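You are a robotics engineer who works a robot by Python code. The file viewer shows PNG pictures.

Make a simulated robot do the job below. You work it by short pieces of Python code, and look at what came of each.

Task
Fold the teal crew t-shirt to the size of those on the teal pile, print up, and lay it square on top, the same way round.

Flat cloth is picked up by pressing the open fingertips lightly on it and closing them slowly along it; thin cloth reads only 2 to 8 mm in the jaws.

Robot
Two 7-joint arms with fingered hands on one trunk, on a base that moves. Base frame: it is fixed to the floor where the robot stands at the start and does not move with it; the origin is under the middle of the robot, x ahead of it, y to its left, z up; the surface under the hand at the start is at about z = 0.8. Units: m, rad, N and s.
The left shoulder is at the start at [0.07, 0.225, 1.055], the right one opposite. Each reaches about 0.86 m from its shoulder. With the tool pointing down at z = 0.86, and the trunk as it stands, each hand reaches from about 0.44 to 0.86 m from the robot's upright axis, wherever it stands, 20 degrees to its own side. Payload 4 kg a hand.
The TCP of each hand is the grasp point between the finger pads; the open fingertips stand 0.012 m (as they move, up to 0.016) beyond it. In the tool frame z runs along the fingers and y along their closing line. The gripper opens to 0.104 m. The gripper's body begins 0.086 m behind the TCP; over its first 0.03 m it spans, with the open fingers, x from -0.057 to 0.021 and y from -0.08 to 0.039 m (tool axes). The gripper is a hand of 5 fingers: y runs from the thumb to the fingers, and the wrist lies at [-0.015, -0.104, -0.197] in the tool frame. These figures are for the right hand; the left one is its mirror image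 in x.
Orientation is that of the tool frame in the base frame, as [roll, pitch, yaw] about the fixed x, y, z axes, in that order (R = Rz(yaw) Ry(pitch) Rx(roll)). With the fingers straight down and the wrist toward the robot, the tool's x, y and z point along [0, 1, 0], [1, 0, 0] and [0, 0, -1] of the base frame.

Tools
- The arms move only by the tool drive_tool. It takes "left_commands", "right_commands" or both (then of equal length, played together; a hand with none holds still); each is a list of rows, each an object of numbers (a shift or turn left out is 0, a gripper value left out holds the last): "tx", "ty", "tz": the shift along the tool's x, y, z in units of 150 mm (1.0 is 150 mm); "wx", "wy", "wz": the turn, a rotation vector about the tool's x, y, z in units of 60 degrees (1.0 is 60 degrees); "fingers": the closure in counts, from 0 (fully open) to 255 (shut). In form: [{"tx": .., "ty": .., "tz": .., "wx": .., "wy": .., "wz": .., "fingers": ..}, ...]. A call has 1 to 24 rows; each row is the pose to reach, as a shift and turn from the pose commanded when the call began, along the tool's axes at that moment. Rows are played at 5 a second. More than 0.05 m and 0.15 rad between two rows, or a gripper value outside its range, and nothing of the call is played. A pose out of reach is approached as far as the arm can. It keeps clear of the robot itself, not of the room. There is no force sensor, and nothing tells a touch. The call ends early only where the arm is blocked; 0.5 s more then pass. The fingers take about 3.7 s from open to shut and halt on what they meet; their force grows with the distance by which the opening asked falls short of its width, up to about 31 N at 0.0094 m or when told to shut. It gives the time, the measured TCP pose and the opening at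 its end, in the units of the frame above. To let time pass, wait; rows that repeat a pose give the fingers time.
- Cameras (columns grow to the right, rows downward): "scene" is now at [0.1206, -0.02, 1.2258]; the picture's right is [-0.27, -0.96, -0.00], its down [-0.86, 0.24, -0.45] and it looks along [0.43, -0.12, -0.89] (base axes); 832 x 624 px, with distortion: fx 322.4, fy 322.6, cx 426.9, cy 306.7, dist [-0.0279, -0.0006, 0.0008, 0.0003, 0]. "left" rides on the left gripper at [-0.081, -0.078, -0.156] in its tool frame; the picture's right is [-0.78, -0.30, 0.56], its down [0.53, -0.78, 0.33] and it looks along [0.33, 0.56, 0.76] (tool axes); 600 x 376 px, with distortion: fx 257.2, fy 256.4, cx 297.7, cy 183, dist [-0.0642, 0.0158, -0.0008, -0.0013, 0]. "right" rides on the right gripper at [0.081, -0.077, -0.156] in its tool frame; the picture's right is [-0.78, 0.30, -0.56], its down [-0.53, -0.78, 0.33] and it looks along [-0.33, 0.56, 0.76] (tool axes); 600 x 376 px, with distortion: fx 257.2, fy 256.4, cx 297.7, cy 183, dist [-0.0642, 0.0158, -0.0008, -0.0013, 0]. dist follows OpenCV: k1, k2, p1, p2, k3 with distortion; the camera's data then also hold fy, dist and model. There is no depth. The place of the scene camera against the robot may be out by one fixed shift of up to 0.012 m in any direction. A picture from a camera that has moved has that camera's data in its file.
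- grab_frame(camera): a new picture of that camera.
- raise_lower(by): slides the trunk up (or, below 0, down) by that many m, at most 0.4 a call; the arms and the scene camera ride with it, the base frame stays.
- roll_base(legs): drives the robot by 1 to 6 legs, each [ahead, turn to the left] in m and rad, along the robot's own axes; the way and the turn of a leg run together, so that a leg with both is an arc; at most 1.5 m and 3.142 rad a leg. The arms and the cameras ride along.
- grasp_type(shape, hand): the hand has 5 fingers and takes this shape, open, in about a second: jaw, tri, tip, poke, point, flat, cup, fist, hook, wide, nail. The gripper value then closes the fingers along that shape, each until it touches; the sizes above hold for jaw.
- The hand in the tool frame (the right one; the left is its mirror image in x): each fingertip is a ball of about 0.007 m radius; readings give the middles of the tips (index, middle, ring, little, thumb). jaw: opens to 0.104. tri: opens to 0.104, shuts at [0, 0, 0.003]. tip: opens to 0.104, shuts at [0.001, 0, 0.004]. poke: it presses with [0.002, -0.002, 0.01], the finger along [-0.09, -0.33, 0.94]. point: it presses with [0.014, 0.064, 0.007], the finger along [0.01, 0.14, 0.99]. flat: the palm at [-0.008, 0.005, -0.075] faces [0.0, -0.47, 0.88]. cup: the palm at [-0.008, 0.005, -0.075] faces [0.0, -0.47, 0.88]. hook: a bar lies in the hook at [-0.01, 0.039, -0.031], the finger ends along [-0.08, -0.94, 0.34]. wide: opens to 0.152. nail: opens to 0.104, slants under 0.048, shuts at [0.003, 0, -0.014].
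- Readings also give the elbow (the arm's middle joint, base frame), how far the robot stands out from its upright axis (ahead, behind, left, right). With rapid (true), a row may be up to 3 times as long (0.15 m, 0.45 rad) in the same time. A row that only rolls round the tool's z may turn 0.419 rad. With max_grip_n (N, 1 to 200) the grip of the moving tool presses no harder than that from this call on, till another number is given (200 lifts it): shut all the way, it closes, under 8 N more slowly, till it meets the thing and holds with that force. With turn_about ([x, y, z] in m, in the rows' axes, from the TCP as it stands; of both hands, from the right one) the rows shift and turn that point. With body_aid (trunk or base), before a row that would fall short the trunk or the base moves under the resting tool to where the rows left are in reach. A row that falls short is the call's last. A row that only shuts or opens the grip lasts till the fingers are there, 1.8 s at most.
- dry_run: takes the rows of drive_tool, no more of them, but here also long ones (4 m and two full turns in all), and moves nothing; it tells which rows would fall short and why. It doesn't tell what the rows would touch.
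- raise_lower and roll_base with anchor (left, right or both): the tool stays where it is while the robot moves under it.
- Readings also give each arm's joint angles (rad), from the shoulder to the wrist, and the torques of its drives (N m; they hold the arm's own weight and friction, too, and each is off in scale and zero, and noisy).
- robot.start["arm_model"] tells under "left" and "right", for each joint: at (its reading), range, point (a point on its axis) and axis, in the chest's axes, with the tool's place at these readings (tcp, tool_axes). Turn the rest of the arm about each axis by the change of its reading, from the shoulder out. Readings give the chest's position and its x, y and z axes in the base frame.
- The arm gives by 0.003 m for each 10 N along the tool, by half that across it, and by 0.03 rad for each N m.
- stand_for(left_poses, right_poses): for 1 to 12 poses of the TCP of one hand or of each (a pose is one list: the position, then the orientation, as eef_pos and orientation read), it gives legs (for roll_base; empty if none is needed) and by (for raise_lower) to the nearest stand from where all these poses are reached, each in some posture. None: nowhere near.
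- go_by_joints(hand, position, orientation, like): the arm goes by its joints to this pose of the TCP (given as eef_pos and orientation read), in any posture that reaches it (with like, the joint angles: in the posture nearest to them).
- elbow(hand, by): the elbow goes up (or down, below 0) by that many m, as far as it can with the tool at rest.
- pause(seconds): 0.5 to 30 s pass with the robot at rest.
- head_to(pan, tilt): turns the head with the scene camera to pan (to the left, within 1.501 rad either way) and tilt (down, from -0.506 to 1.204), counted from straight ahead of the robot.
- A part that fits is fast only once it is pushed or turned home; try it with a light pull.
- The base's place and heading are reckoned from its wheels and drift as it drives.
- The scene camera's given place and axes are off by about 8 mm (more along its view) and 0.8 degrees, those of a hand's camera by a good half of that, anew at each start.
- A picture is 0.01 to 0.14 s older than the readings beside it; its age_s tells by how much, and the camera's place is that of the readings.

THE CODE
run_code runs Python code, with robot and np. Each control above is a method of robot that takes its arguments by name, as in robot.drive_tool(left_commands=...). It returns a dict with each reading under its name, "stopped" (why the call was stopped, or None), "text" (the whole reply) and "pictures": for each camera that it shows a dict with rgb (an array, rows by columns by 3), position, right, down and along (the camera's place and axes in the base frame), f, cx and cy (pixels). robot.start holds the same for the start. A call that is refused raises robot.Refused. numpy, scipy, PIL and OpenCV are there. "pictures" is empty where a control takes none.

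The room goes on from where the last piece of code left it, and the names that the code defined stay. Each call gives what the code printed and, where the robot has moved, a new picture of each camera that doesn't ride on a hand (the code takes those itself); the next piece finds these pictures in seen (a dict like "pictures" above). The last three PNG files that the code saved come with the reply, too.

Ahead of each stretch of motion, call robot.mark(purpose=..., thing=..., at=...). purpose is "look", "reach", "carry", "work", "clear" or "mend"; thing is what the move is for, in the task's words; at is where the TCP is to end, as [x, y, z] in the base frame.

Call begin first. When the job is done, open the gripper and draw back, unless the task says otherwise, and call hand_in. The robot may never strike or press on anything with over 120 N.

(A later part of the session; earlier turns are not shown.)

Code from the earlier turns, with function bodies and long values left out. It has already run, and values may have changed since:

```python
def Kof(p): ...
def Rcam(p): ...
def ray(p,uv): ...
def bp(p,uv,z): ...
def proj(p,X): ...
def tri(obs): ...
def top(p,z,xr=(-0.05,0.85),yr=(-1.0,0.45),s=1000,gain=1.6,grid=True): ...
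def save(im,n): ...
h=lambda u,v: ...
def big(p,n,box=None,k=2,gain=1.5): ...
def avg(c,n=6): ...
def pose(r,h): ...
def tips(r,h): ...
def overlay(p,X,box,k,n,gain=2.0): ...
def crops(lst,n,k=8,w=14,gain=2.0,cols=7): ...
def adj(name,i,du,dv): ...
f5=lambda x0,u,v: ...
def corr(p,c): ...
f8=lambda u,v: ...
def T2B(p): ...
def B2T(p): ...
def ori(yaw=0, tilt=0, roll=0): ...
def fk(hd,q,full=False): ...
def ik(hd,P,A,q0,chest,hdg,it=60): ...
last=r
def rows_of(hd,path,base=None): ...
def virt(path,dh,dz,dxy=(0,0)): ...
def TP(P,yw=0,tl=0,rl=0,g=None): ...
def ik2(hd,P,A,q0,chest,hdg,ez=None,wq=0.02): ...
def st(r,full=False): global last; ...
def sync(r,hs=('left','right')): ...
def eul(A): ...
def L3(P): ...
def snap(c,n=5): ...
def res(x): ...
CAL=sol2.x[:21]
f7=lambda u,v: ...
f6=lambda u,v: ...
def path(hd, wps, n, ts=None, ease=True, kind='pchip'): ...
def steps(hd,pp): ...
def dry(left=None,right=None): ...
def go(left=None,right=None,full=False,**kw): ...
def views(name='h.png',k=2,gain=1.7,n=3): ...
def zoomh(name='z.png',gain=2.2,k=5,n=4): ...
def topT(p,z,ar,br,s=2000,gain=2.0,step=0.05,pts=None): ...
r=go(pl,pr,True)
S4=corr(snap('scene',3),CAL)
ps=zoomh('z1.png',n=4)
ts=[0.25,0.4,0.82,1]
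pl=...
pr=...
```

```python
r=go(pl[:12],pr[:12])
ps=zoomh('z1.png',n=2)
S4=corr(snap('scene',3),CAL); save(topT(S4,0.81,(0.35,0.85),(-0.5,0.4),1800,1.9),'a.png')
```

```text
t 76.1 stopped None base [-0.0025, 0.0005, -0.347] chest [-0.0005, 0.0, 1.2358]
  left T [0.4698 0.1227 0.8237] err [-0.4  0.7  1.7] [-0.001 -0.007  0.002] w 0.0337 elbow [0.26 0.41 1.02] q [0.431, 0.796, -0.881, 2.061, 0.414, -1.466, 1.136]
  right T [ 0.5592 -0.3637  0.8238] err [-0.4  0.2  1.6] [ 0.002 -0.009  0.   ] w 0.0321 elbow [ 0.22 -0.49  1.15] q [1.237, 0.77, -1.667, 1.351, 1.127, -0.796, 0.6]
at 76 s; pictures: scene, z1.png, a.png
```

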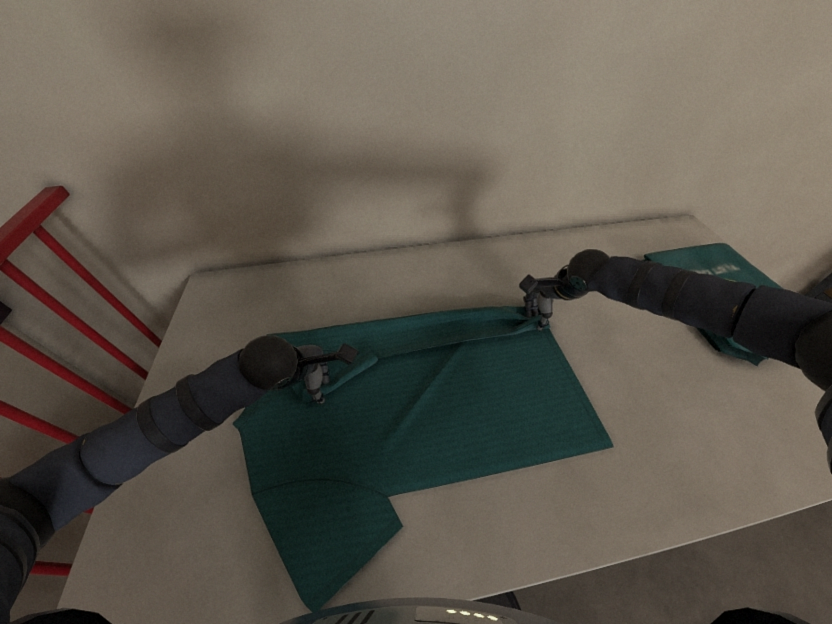

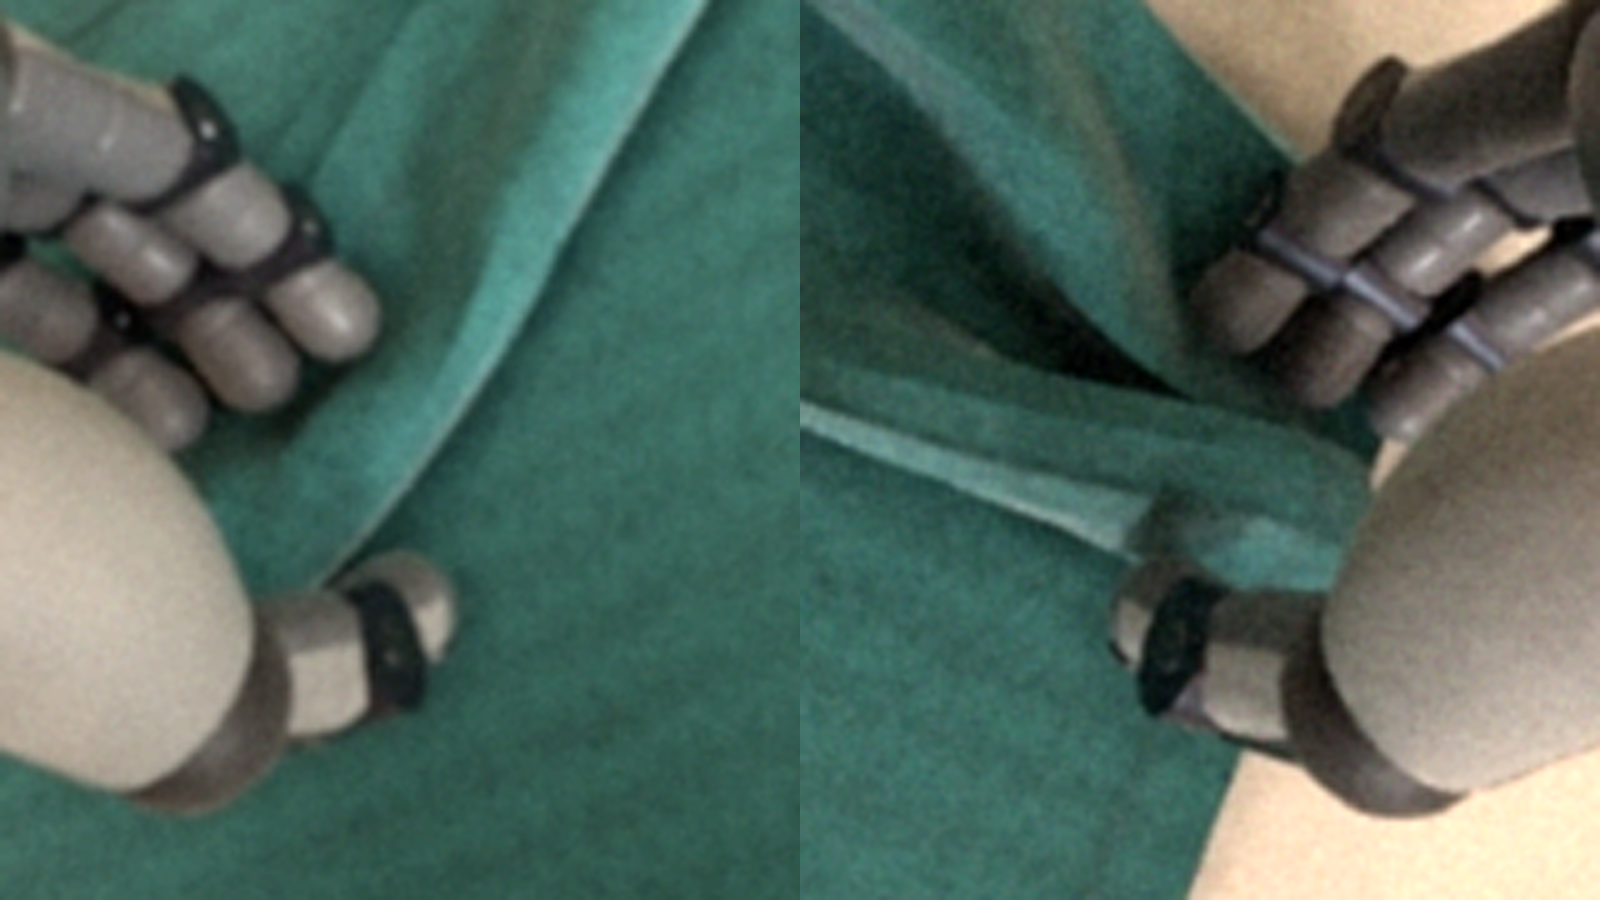

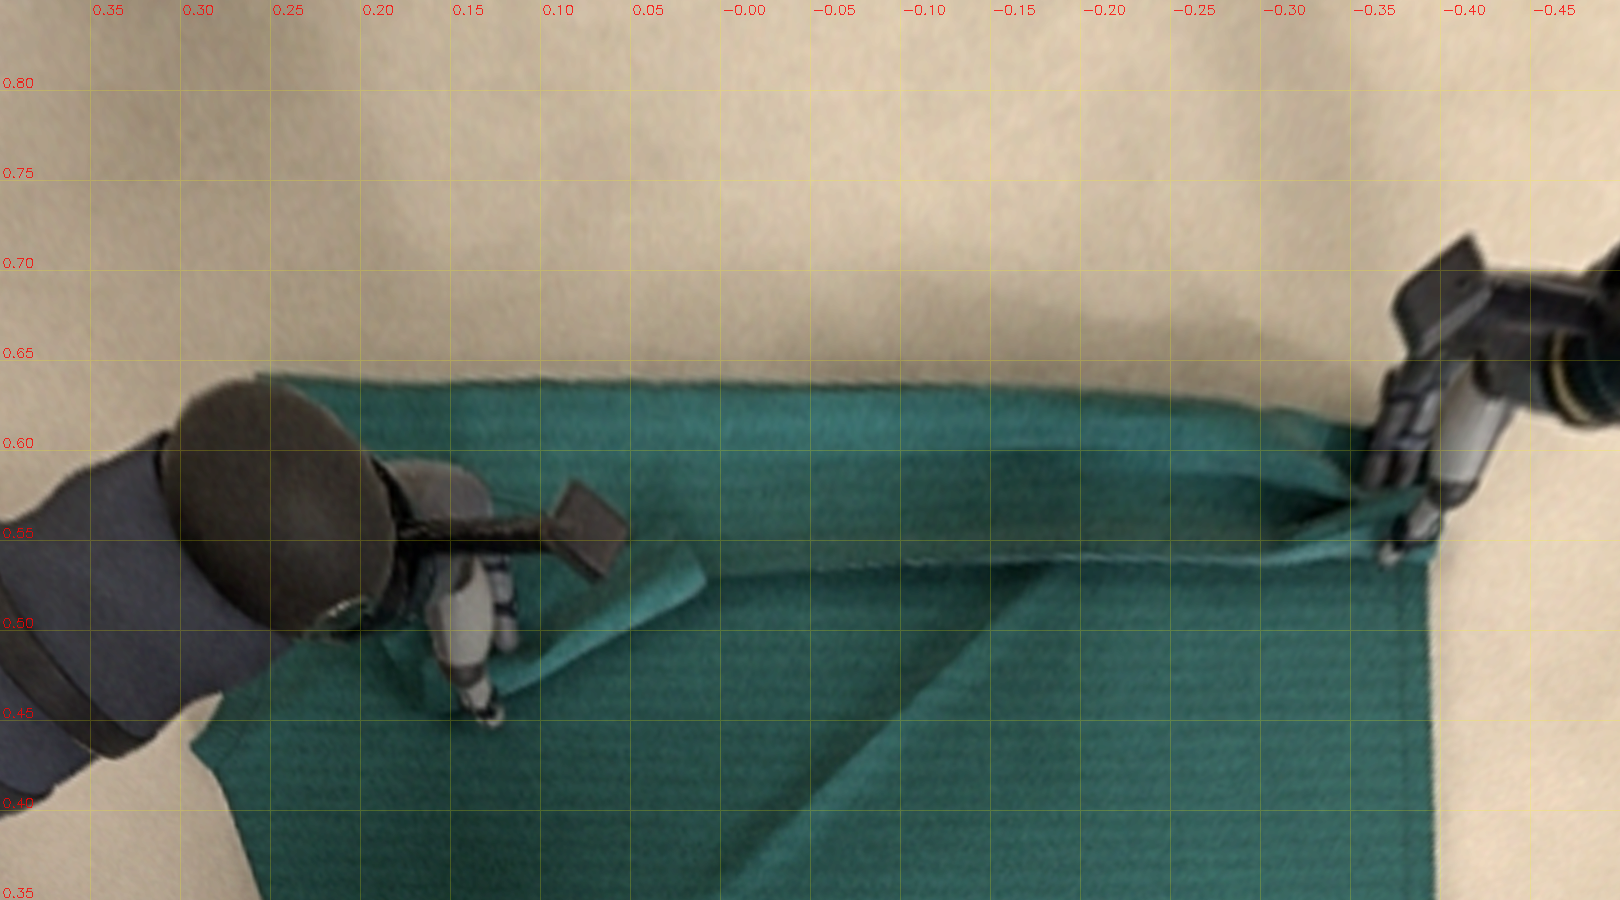

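```python
robot.mark(purpose="mend",thing="far fold of the teal t-shirt",at=L3(T2B((0.595,-0.367,0.822))))
pl=path('left',[TP((0.487,0.123,0.8215),0,-11)],6); pr=path('right',[TP((0.596,-0.368,0.8215),0,-11)],6)
r=go(pl,pr)
ps=zoomh('z1.png',n=2)
S4=corr(snap('scene',3),CAL); save(topT(S4,0.81,(0.2,0.75),(-0.5,0.4),1800,1.9),'a.png')
```

```text
t 78.0 stopped None base [-0.0026, 0.0005, -0.347] chest [0.0, 0.0001, 1.2358]
  left T [0.4866 0.1239 0.8227] err [-0.4  0.9  1.2] [-0.001 -0.005  0.002] w 0.035 elbow [0.26 0.41 1.02] q [0.457, 0.782, -0.873, 2.009, 0.436, -1.449, 1.101]
  right T [ 0.596  -0.3682  0.8226] err [ 0.  -0.2  1.1] [ 0.004 -0.006  0.   ] w 0.0321 elbow [ 0.25 -0.46  1.14] q [1.236, 0.663, -1.634, 1.148, 1.229, -0.792, 0.456]
at 78 s; pictures: scene, z1.png, a.png
```

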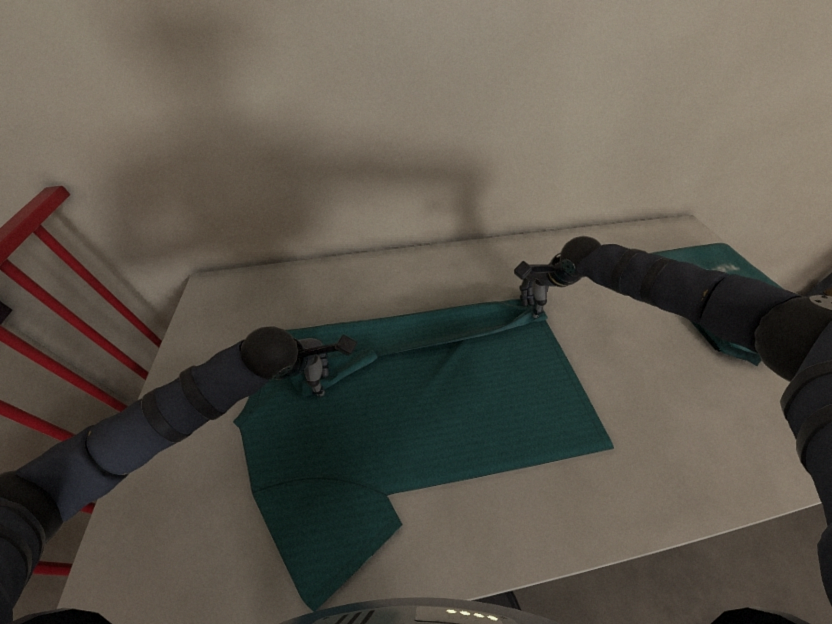

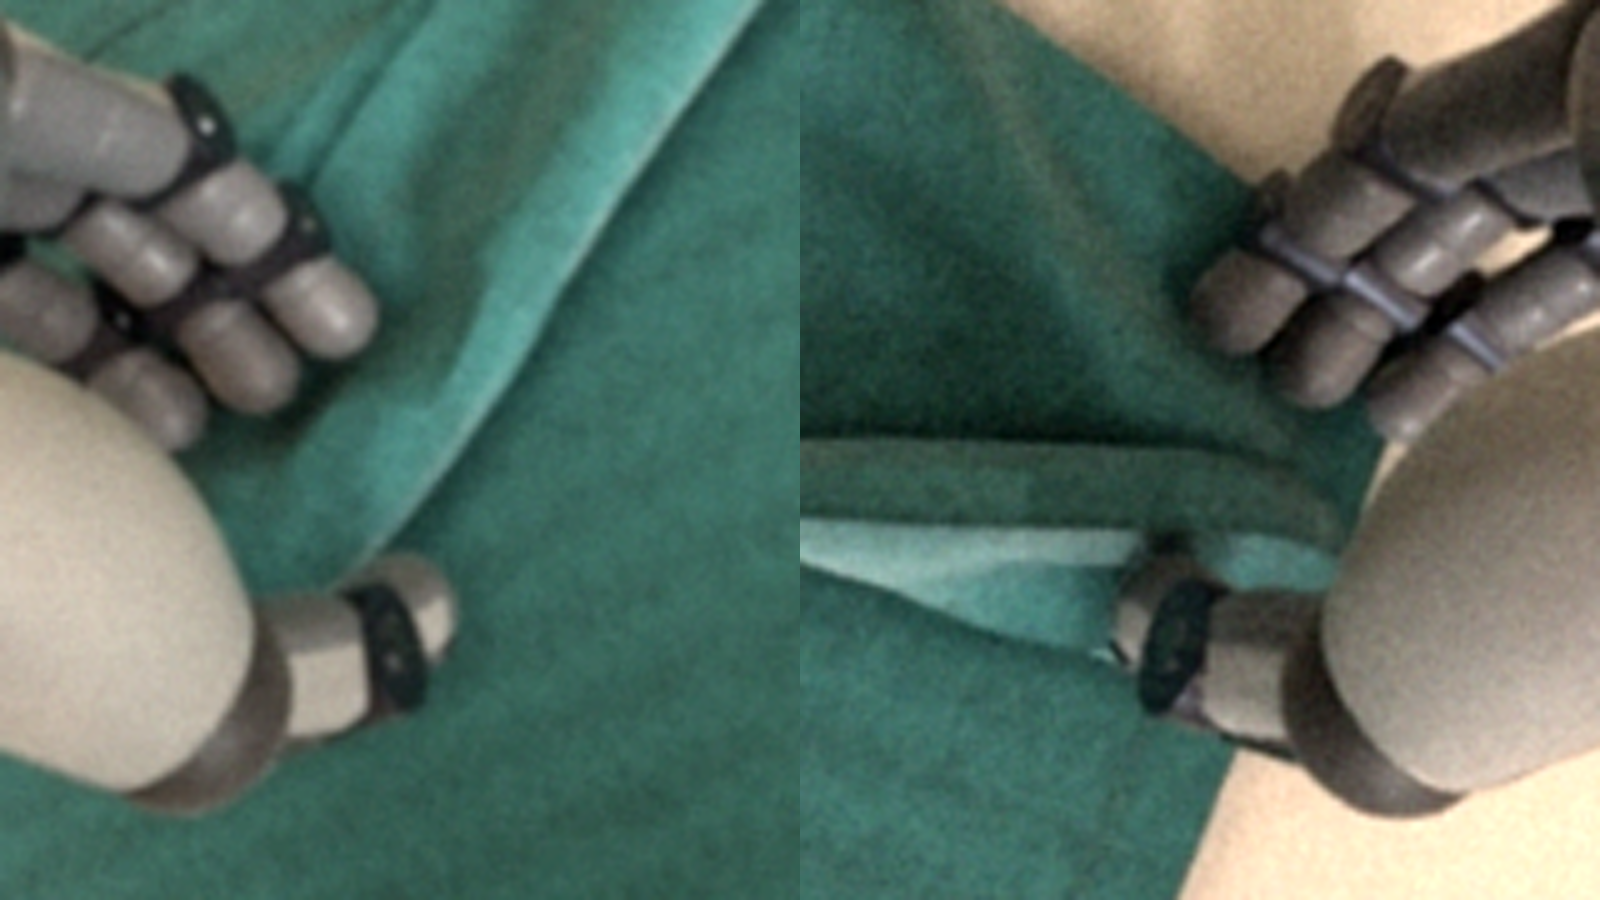

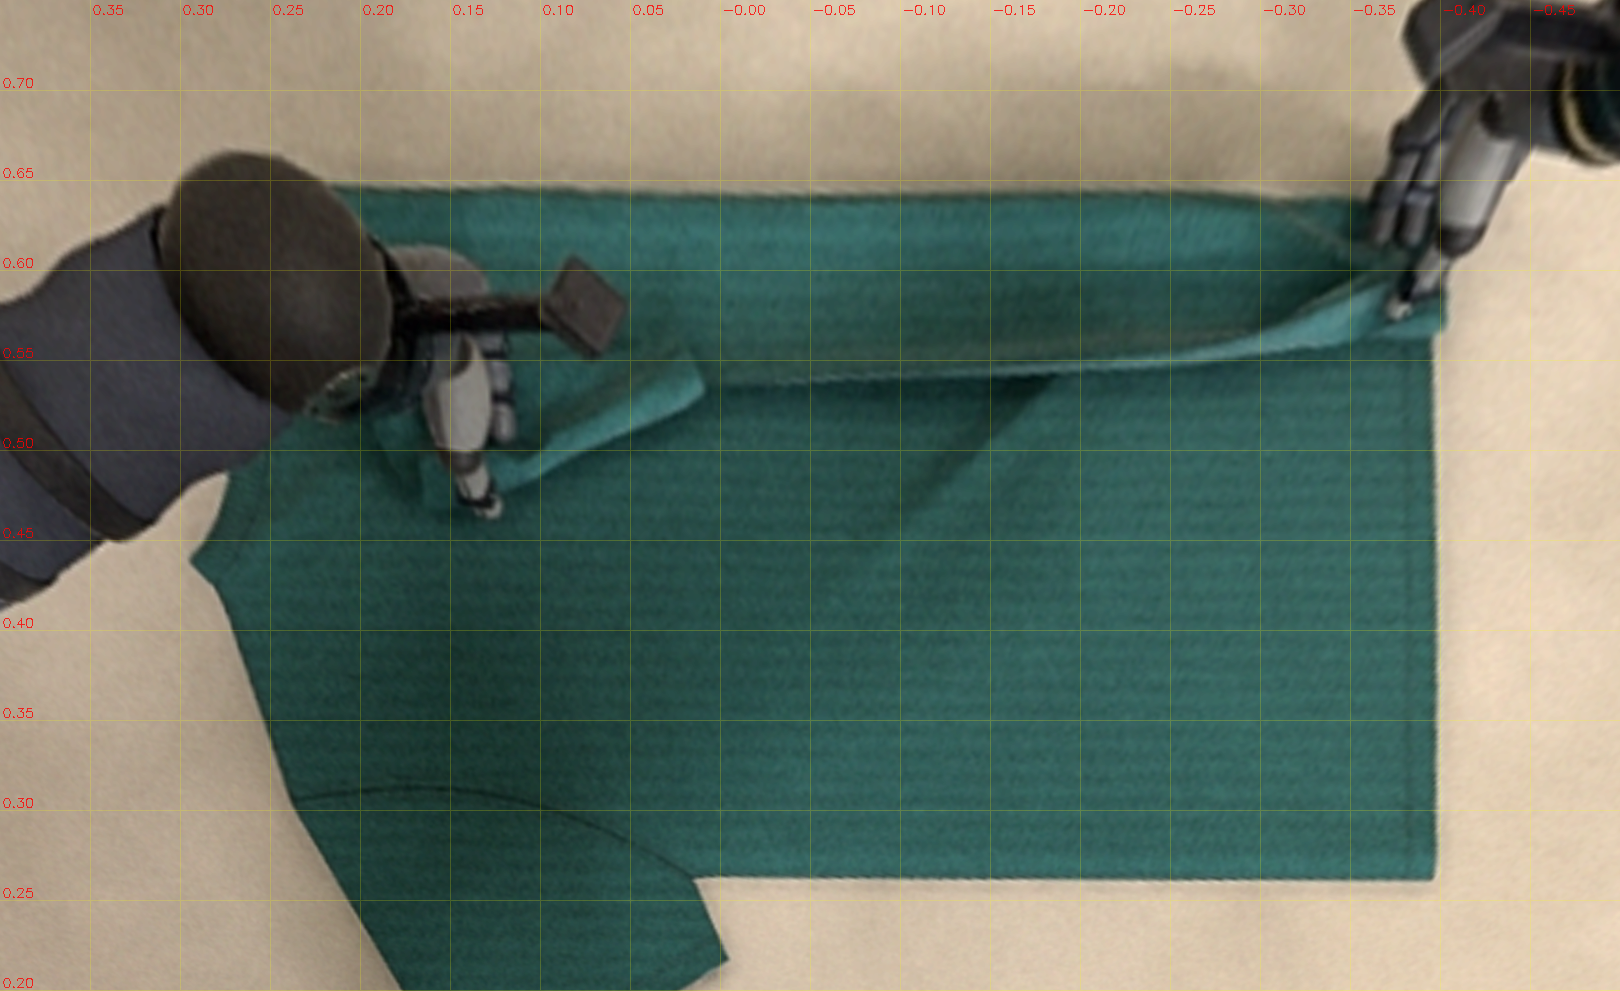

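```python
robot.mark(purpose="clear",thing="far side of the teal t-shirt",at=L3(T2B((0.40,0.15,0.92))))
pl=path('left',[TP((0.484,0.124,0.86),0,-8),TP((0.40,0.15,0.92),0,0)],10,ts=[0.4,1]); pr=path('right',[TP((0.594,-0.368,0.86),0,-8),TP((0.46,-0.38,0.92),0,0)],10,ts=[0.4,1])
dry(pl,pr)
r=go(pl,pr)
Lc,Rc_=views(n=3)
S4=corr(snap('scene',4),CAL); save(topT(S4,0.81,(0.1,0.75),(-0.5,0.4),1800,1.9),'a.png')
```

```text
left hand would fall short: row 10 (row 10: joint 4 at its end (1 is at the shoulder); short by 0.011 m and 0.017 rad; the last pose is in reach with the trunk moved by 0.05 m; with body_aid the robot looks for a place from which the rows are in reach)
left max step [0.023 0.027]
right max step [0.033 0.027]
t 80.5 stopped None base [-0.0025, 0.0005, -0.347] chest [0.0003, -0.0, 1.2352]
  left T [0.4095 0.1481 0.9158] err [ 9.5 -1.9 -4.2] [ 0.005  0.005 -0.001] w 0.0332 elbow [0.23 0.46 1.06] q [0.36, 0.991, -0.831, 2.512, 0.309, -1.637, 1.293]
  right T [ 0.4595 -0.3799  0.9212] err [-0.5  0.1  1.2] [-0.    -0.002 -0.005] w 0.0321 elbow [ 0.1  -0.55  1.2 ] q [1.276, 1.225, -1.606, 1.997, 0.853, -0.845, 0.869]
at 81 s; pictures: scene, h.png, a.png
```

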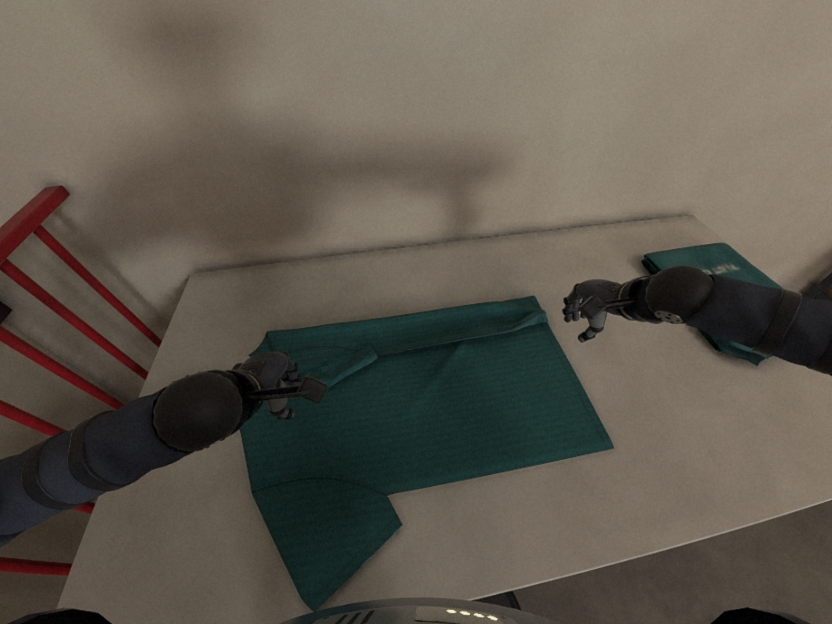

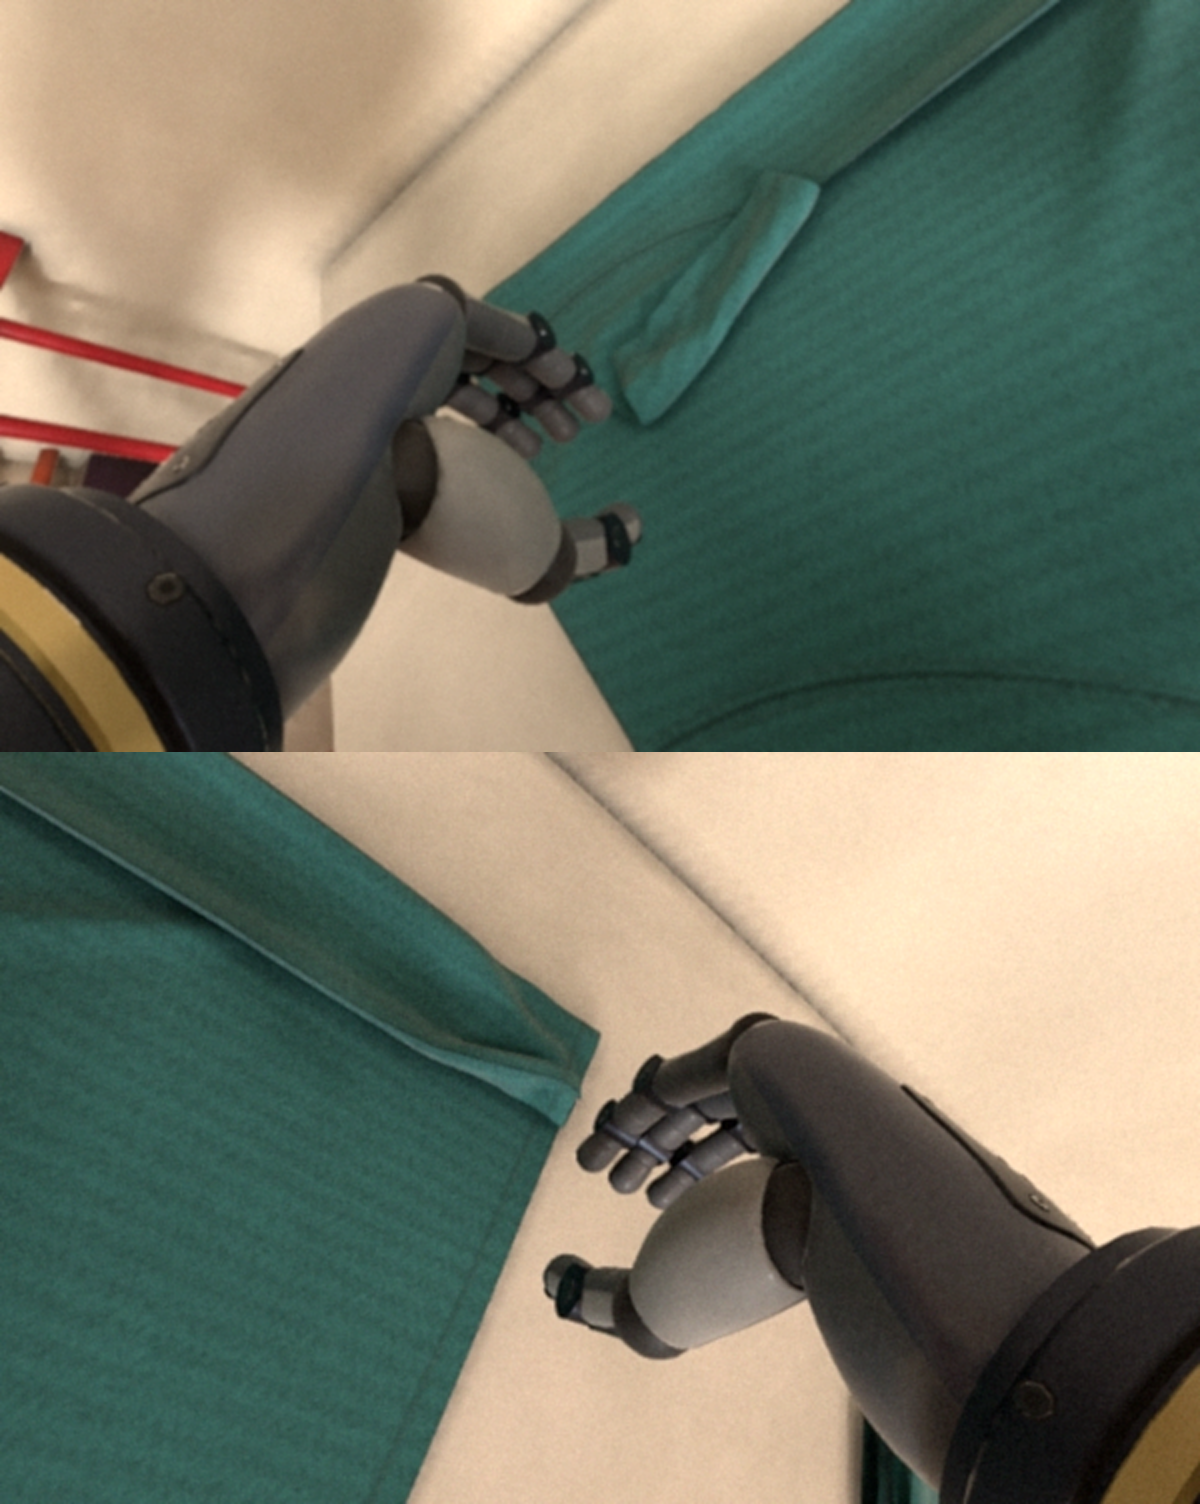

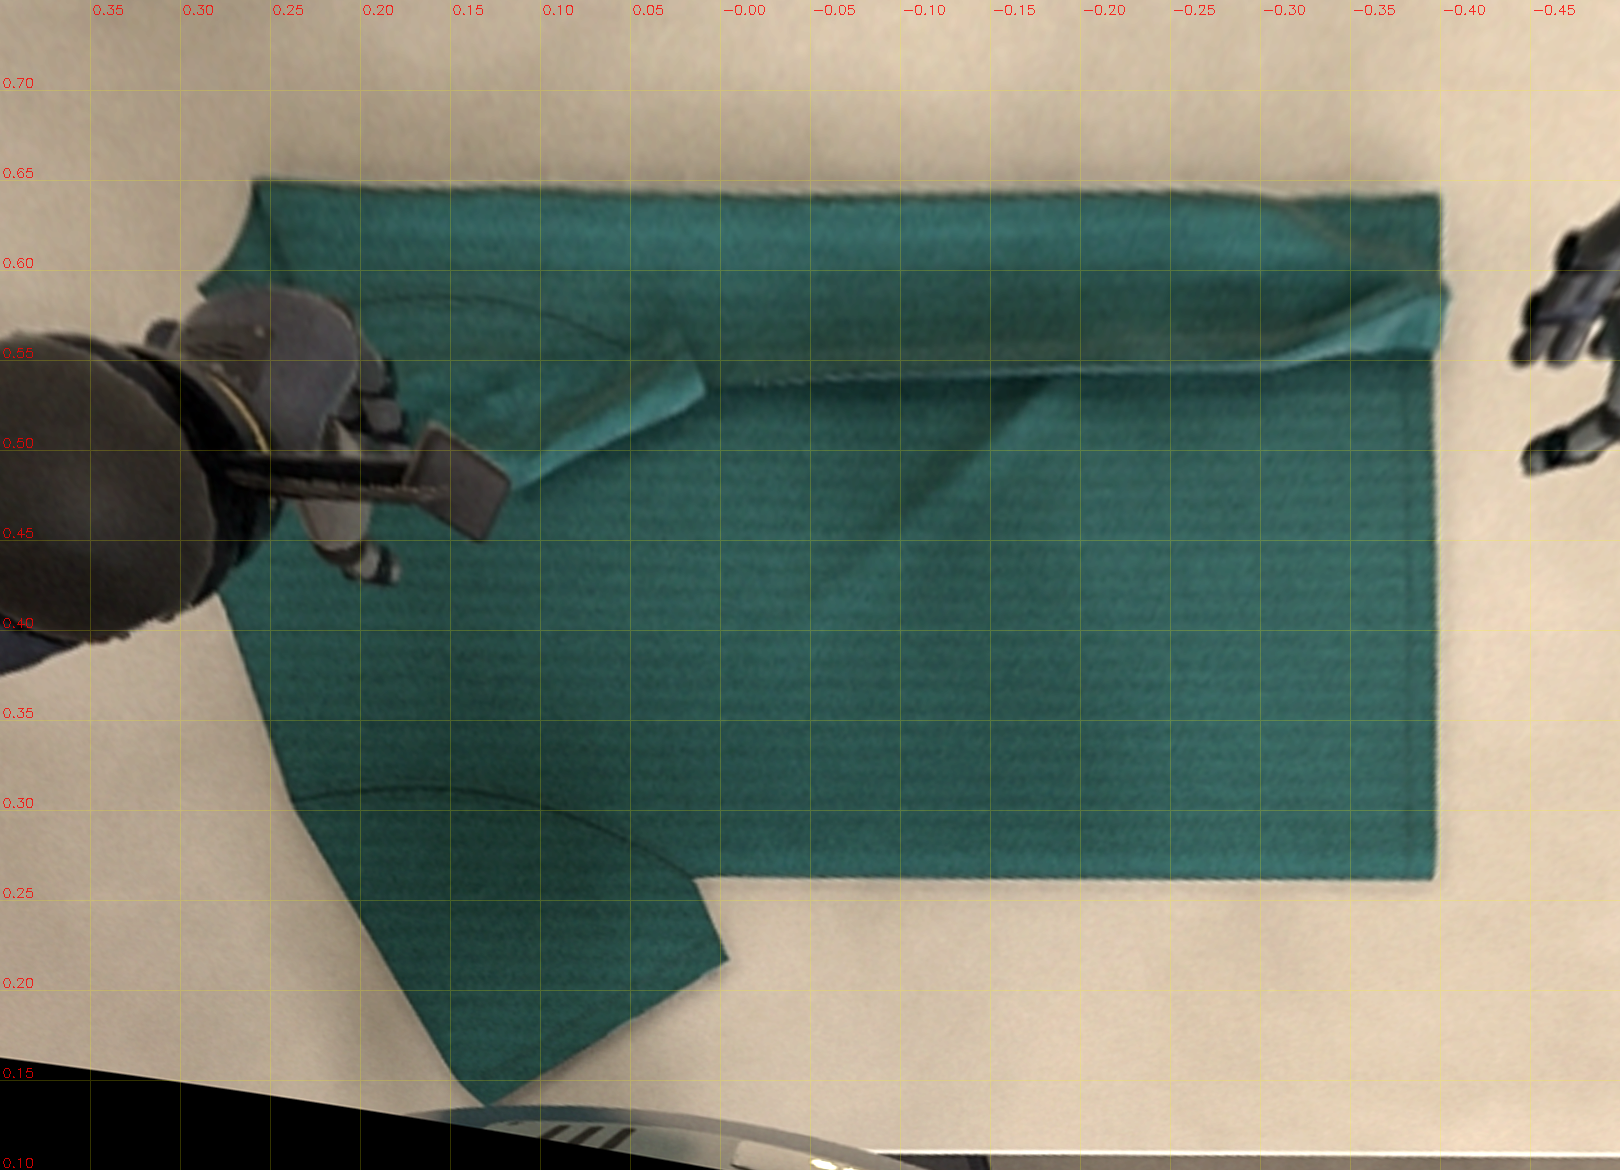

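```python
def uvT(p,a,b,z): return proj(p,T2B((a,b,z)))[0]
print('corner',B2T(tri([(Rc_,h(580,346)),(S4,uvT(S4,0.586,-0.406,0.81))])[0]))
print('crest',B2T(tri([(Rc_,h(563,373)),(S4,uvT(S4,0.555,-0.396,0.81))])[0]))
print('fold',B2T(tri([(Rc_,h(601,281)),(S4,uvT(S4,0.642,-0.399,0.81))])[0]))
print('cuff low',B2T(tri([(Lc,h(760,174)),(S4,uvT(S4,0.568,0.028,0.81))])[0]))
print('cuff crest',B2T(tri([(Lc,h(820,186)),(S4,uvT(S4,0.532,0.009,0.81))])[0]))
print(B2T(bp(Lc,[h(645,424),h(612,358),h(650,325),h(485,298)],0.81)))
big(Rc_,'a.png',(170,100,330,210),8,2.1); big(Lc,'b.png',(280,70,440,230),7,2.1)
save(topT(Lc,0.81,(0.40,0.68),(-0.05,0.28),3500),'c.png')
```

```text
corner [ 0.5767 -0.3986  0.8216]
crest [ 0.5645 -0.4031  0.7988]
fold [ 0.6372 -0.3955  0.8172]
cuff low [0.5595 0.0269 0.8225]
cuff crest [0.523  0.0081 0.8251]
[[0.4666 0.1635 0.81  ]
 [0.5205 0.1663 0.81  ]
 [0.5245 0.1334 0.81  ]
 [0.6487 0.2511 0.81  ]]
at 81 s; pictures: a.png, b.png, c.png
```

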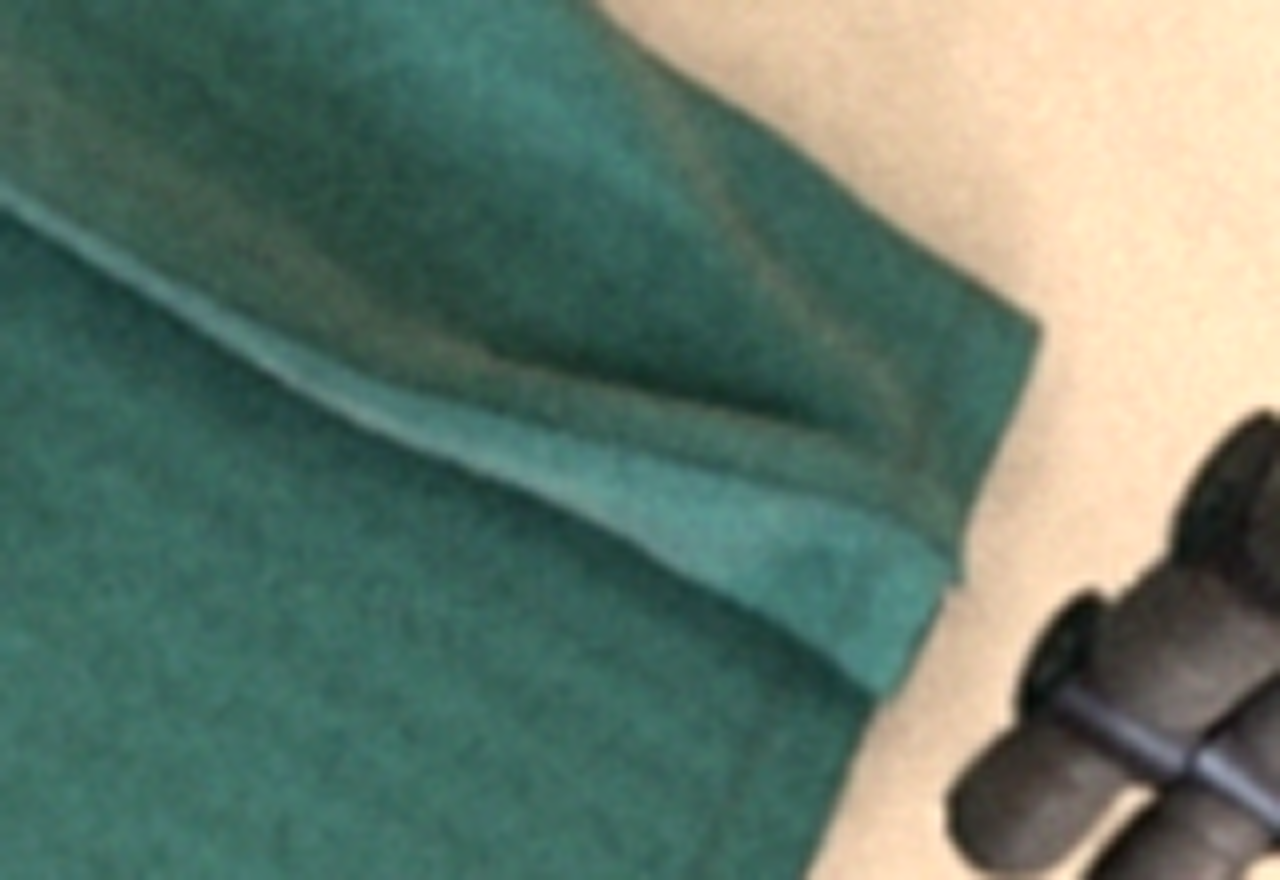

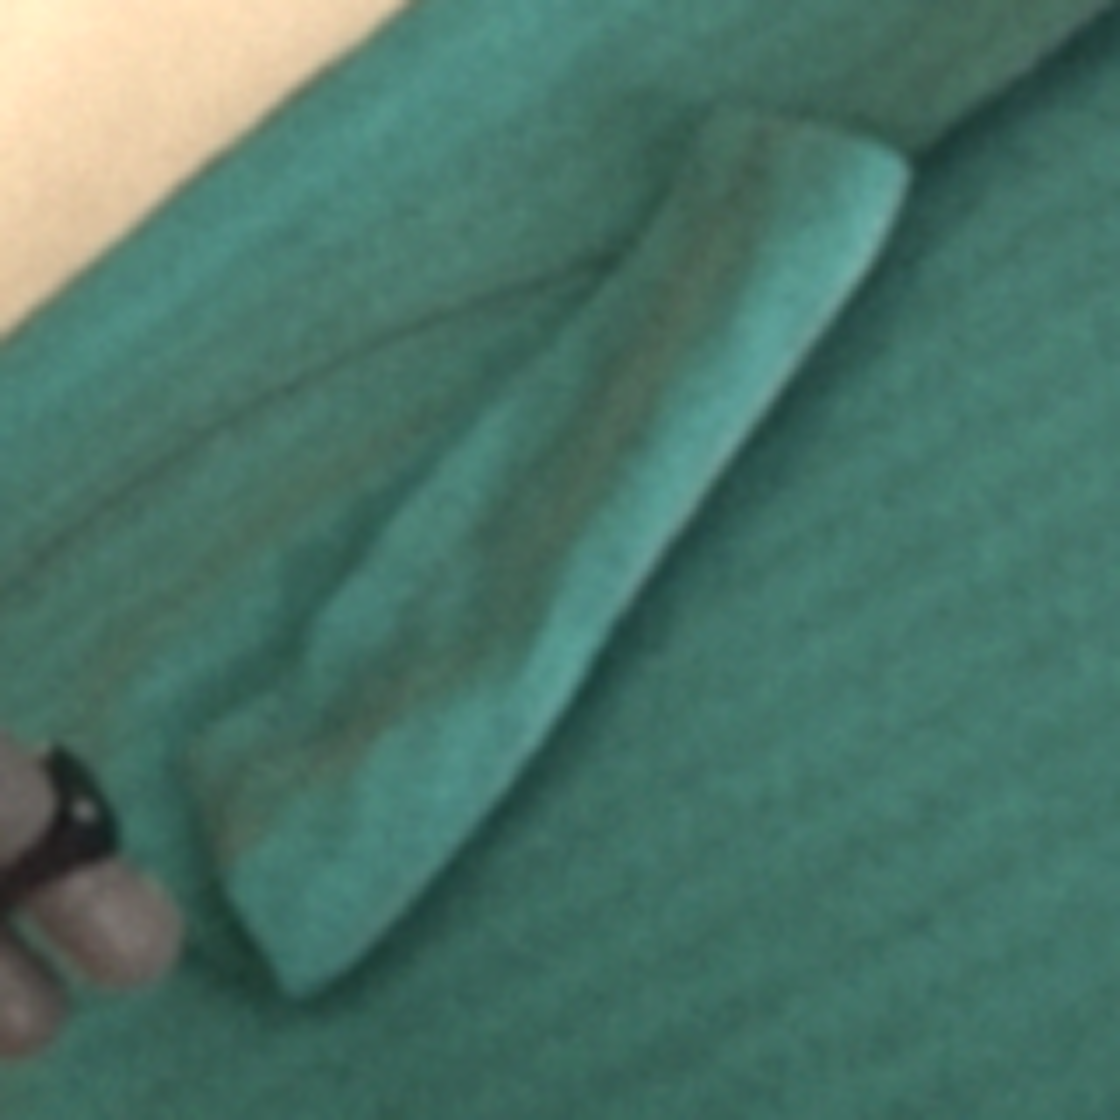

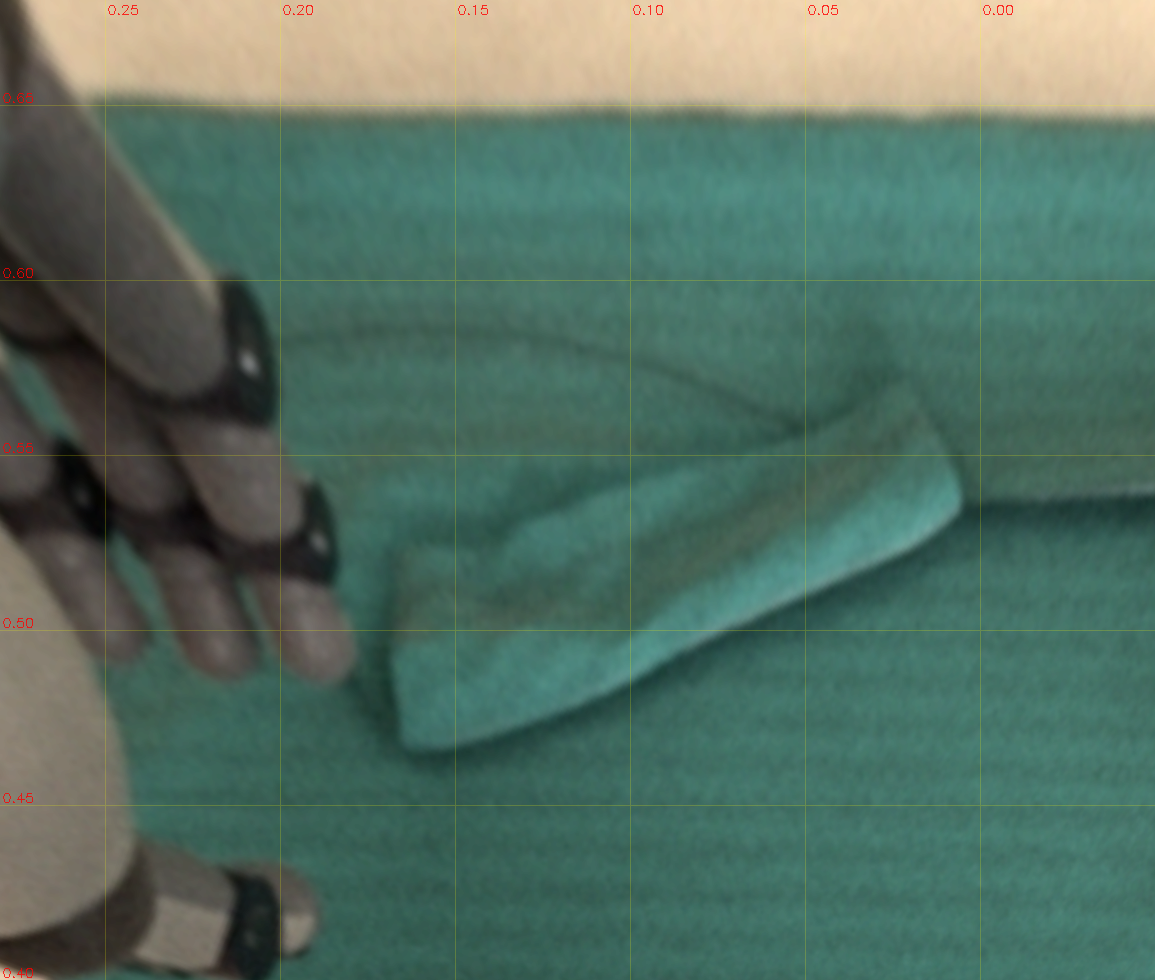

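```python
sync(last,['left'])
robot.mark(purpose="work",thing="stroke the far cuff of the teal t-shirt flat",at=L3(T2B((0.41,0.075,0.831))))
pl=path('left',[TP((0.497,0.117,0.865),18,-17),TP((0.506,0.113,0.832),20,-20),TP((0.455,0.092,0.831),20,-20)],15,ts=[0.42,0.68,1],ease=False)
dry(pl)
r=go(pl,None,True); print(B2T(tips(r,'left')))
Lc=corr(snap('left',3),CAL); big(Lc,'b.png',(200,40,520,330),4,2.0)
S4=corr(snap('scene',3),CAL); save(topT(S4,0.81,(0.3,0.75),(-0.5,0.4),1800,1.9),'a.png')
```

```text
every row is in reach
left max step [0.023 0.097]
t 83.9 stopped None base [-0.0025, 0.0005, -0.347] chest [-0.0002, -0.0, 1.2356]
  left T [0.4543 0.0912 0.8308] err [-0.7 -0.8 -0.2] [0.002 0.001 0.002] w 0.0332 elbow [0.27 0.36 0.99] q [0.464, 0.618, -0.826, 1.998, 0.475, -1.766, 1.401]
     tips [[-0.0064, 0.0242, 0.0031], [0.0113, 0.0243, 0.004], [0.0276, 0.024, 0.0003], [0.043, 0.0259, -0.0121], [0.0, -0.0241, 0.0028]] tq [9.4, 2.48, 4.87, 5.13, -0.36, -0.48, -0.11]
  right T [ 0.4595 -0.3799  0.9209] err [-0.5  0.1  0.9] [ 0.002  0.001 -0.005] w 0.0321 elbow [ 0.1  -0.55  1.2 ] q [1.276, 1.223, -1.606, 1.993, 0.857, -0.845, 0.867]
     tips [[0.0056, 0.0232, 0.0042], [-0.0117, 0.0228, 0.0042], [-0.0268, 0.0243, -0.0007], [-0.042, 0.0249, -0.0124], [-0.0001, -0.0246, 0.0025]] tq [11.64, 3.03, 7.01, 1.39, -0.55, 0.61, -0.01]
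[[0.4768 0.0927 0.8196]
 [0.4705 0.1092 0.8187]
 [0.4659 0.1249 0.8224]
 [0.4662 0.1414 0.8334]
 [0.4321 0.0831 0.8364]]
at 84 s; pictures: scene, b.png, a.png
```

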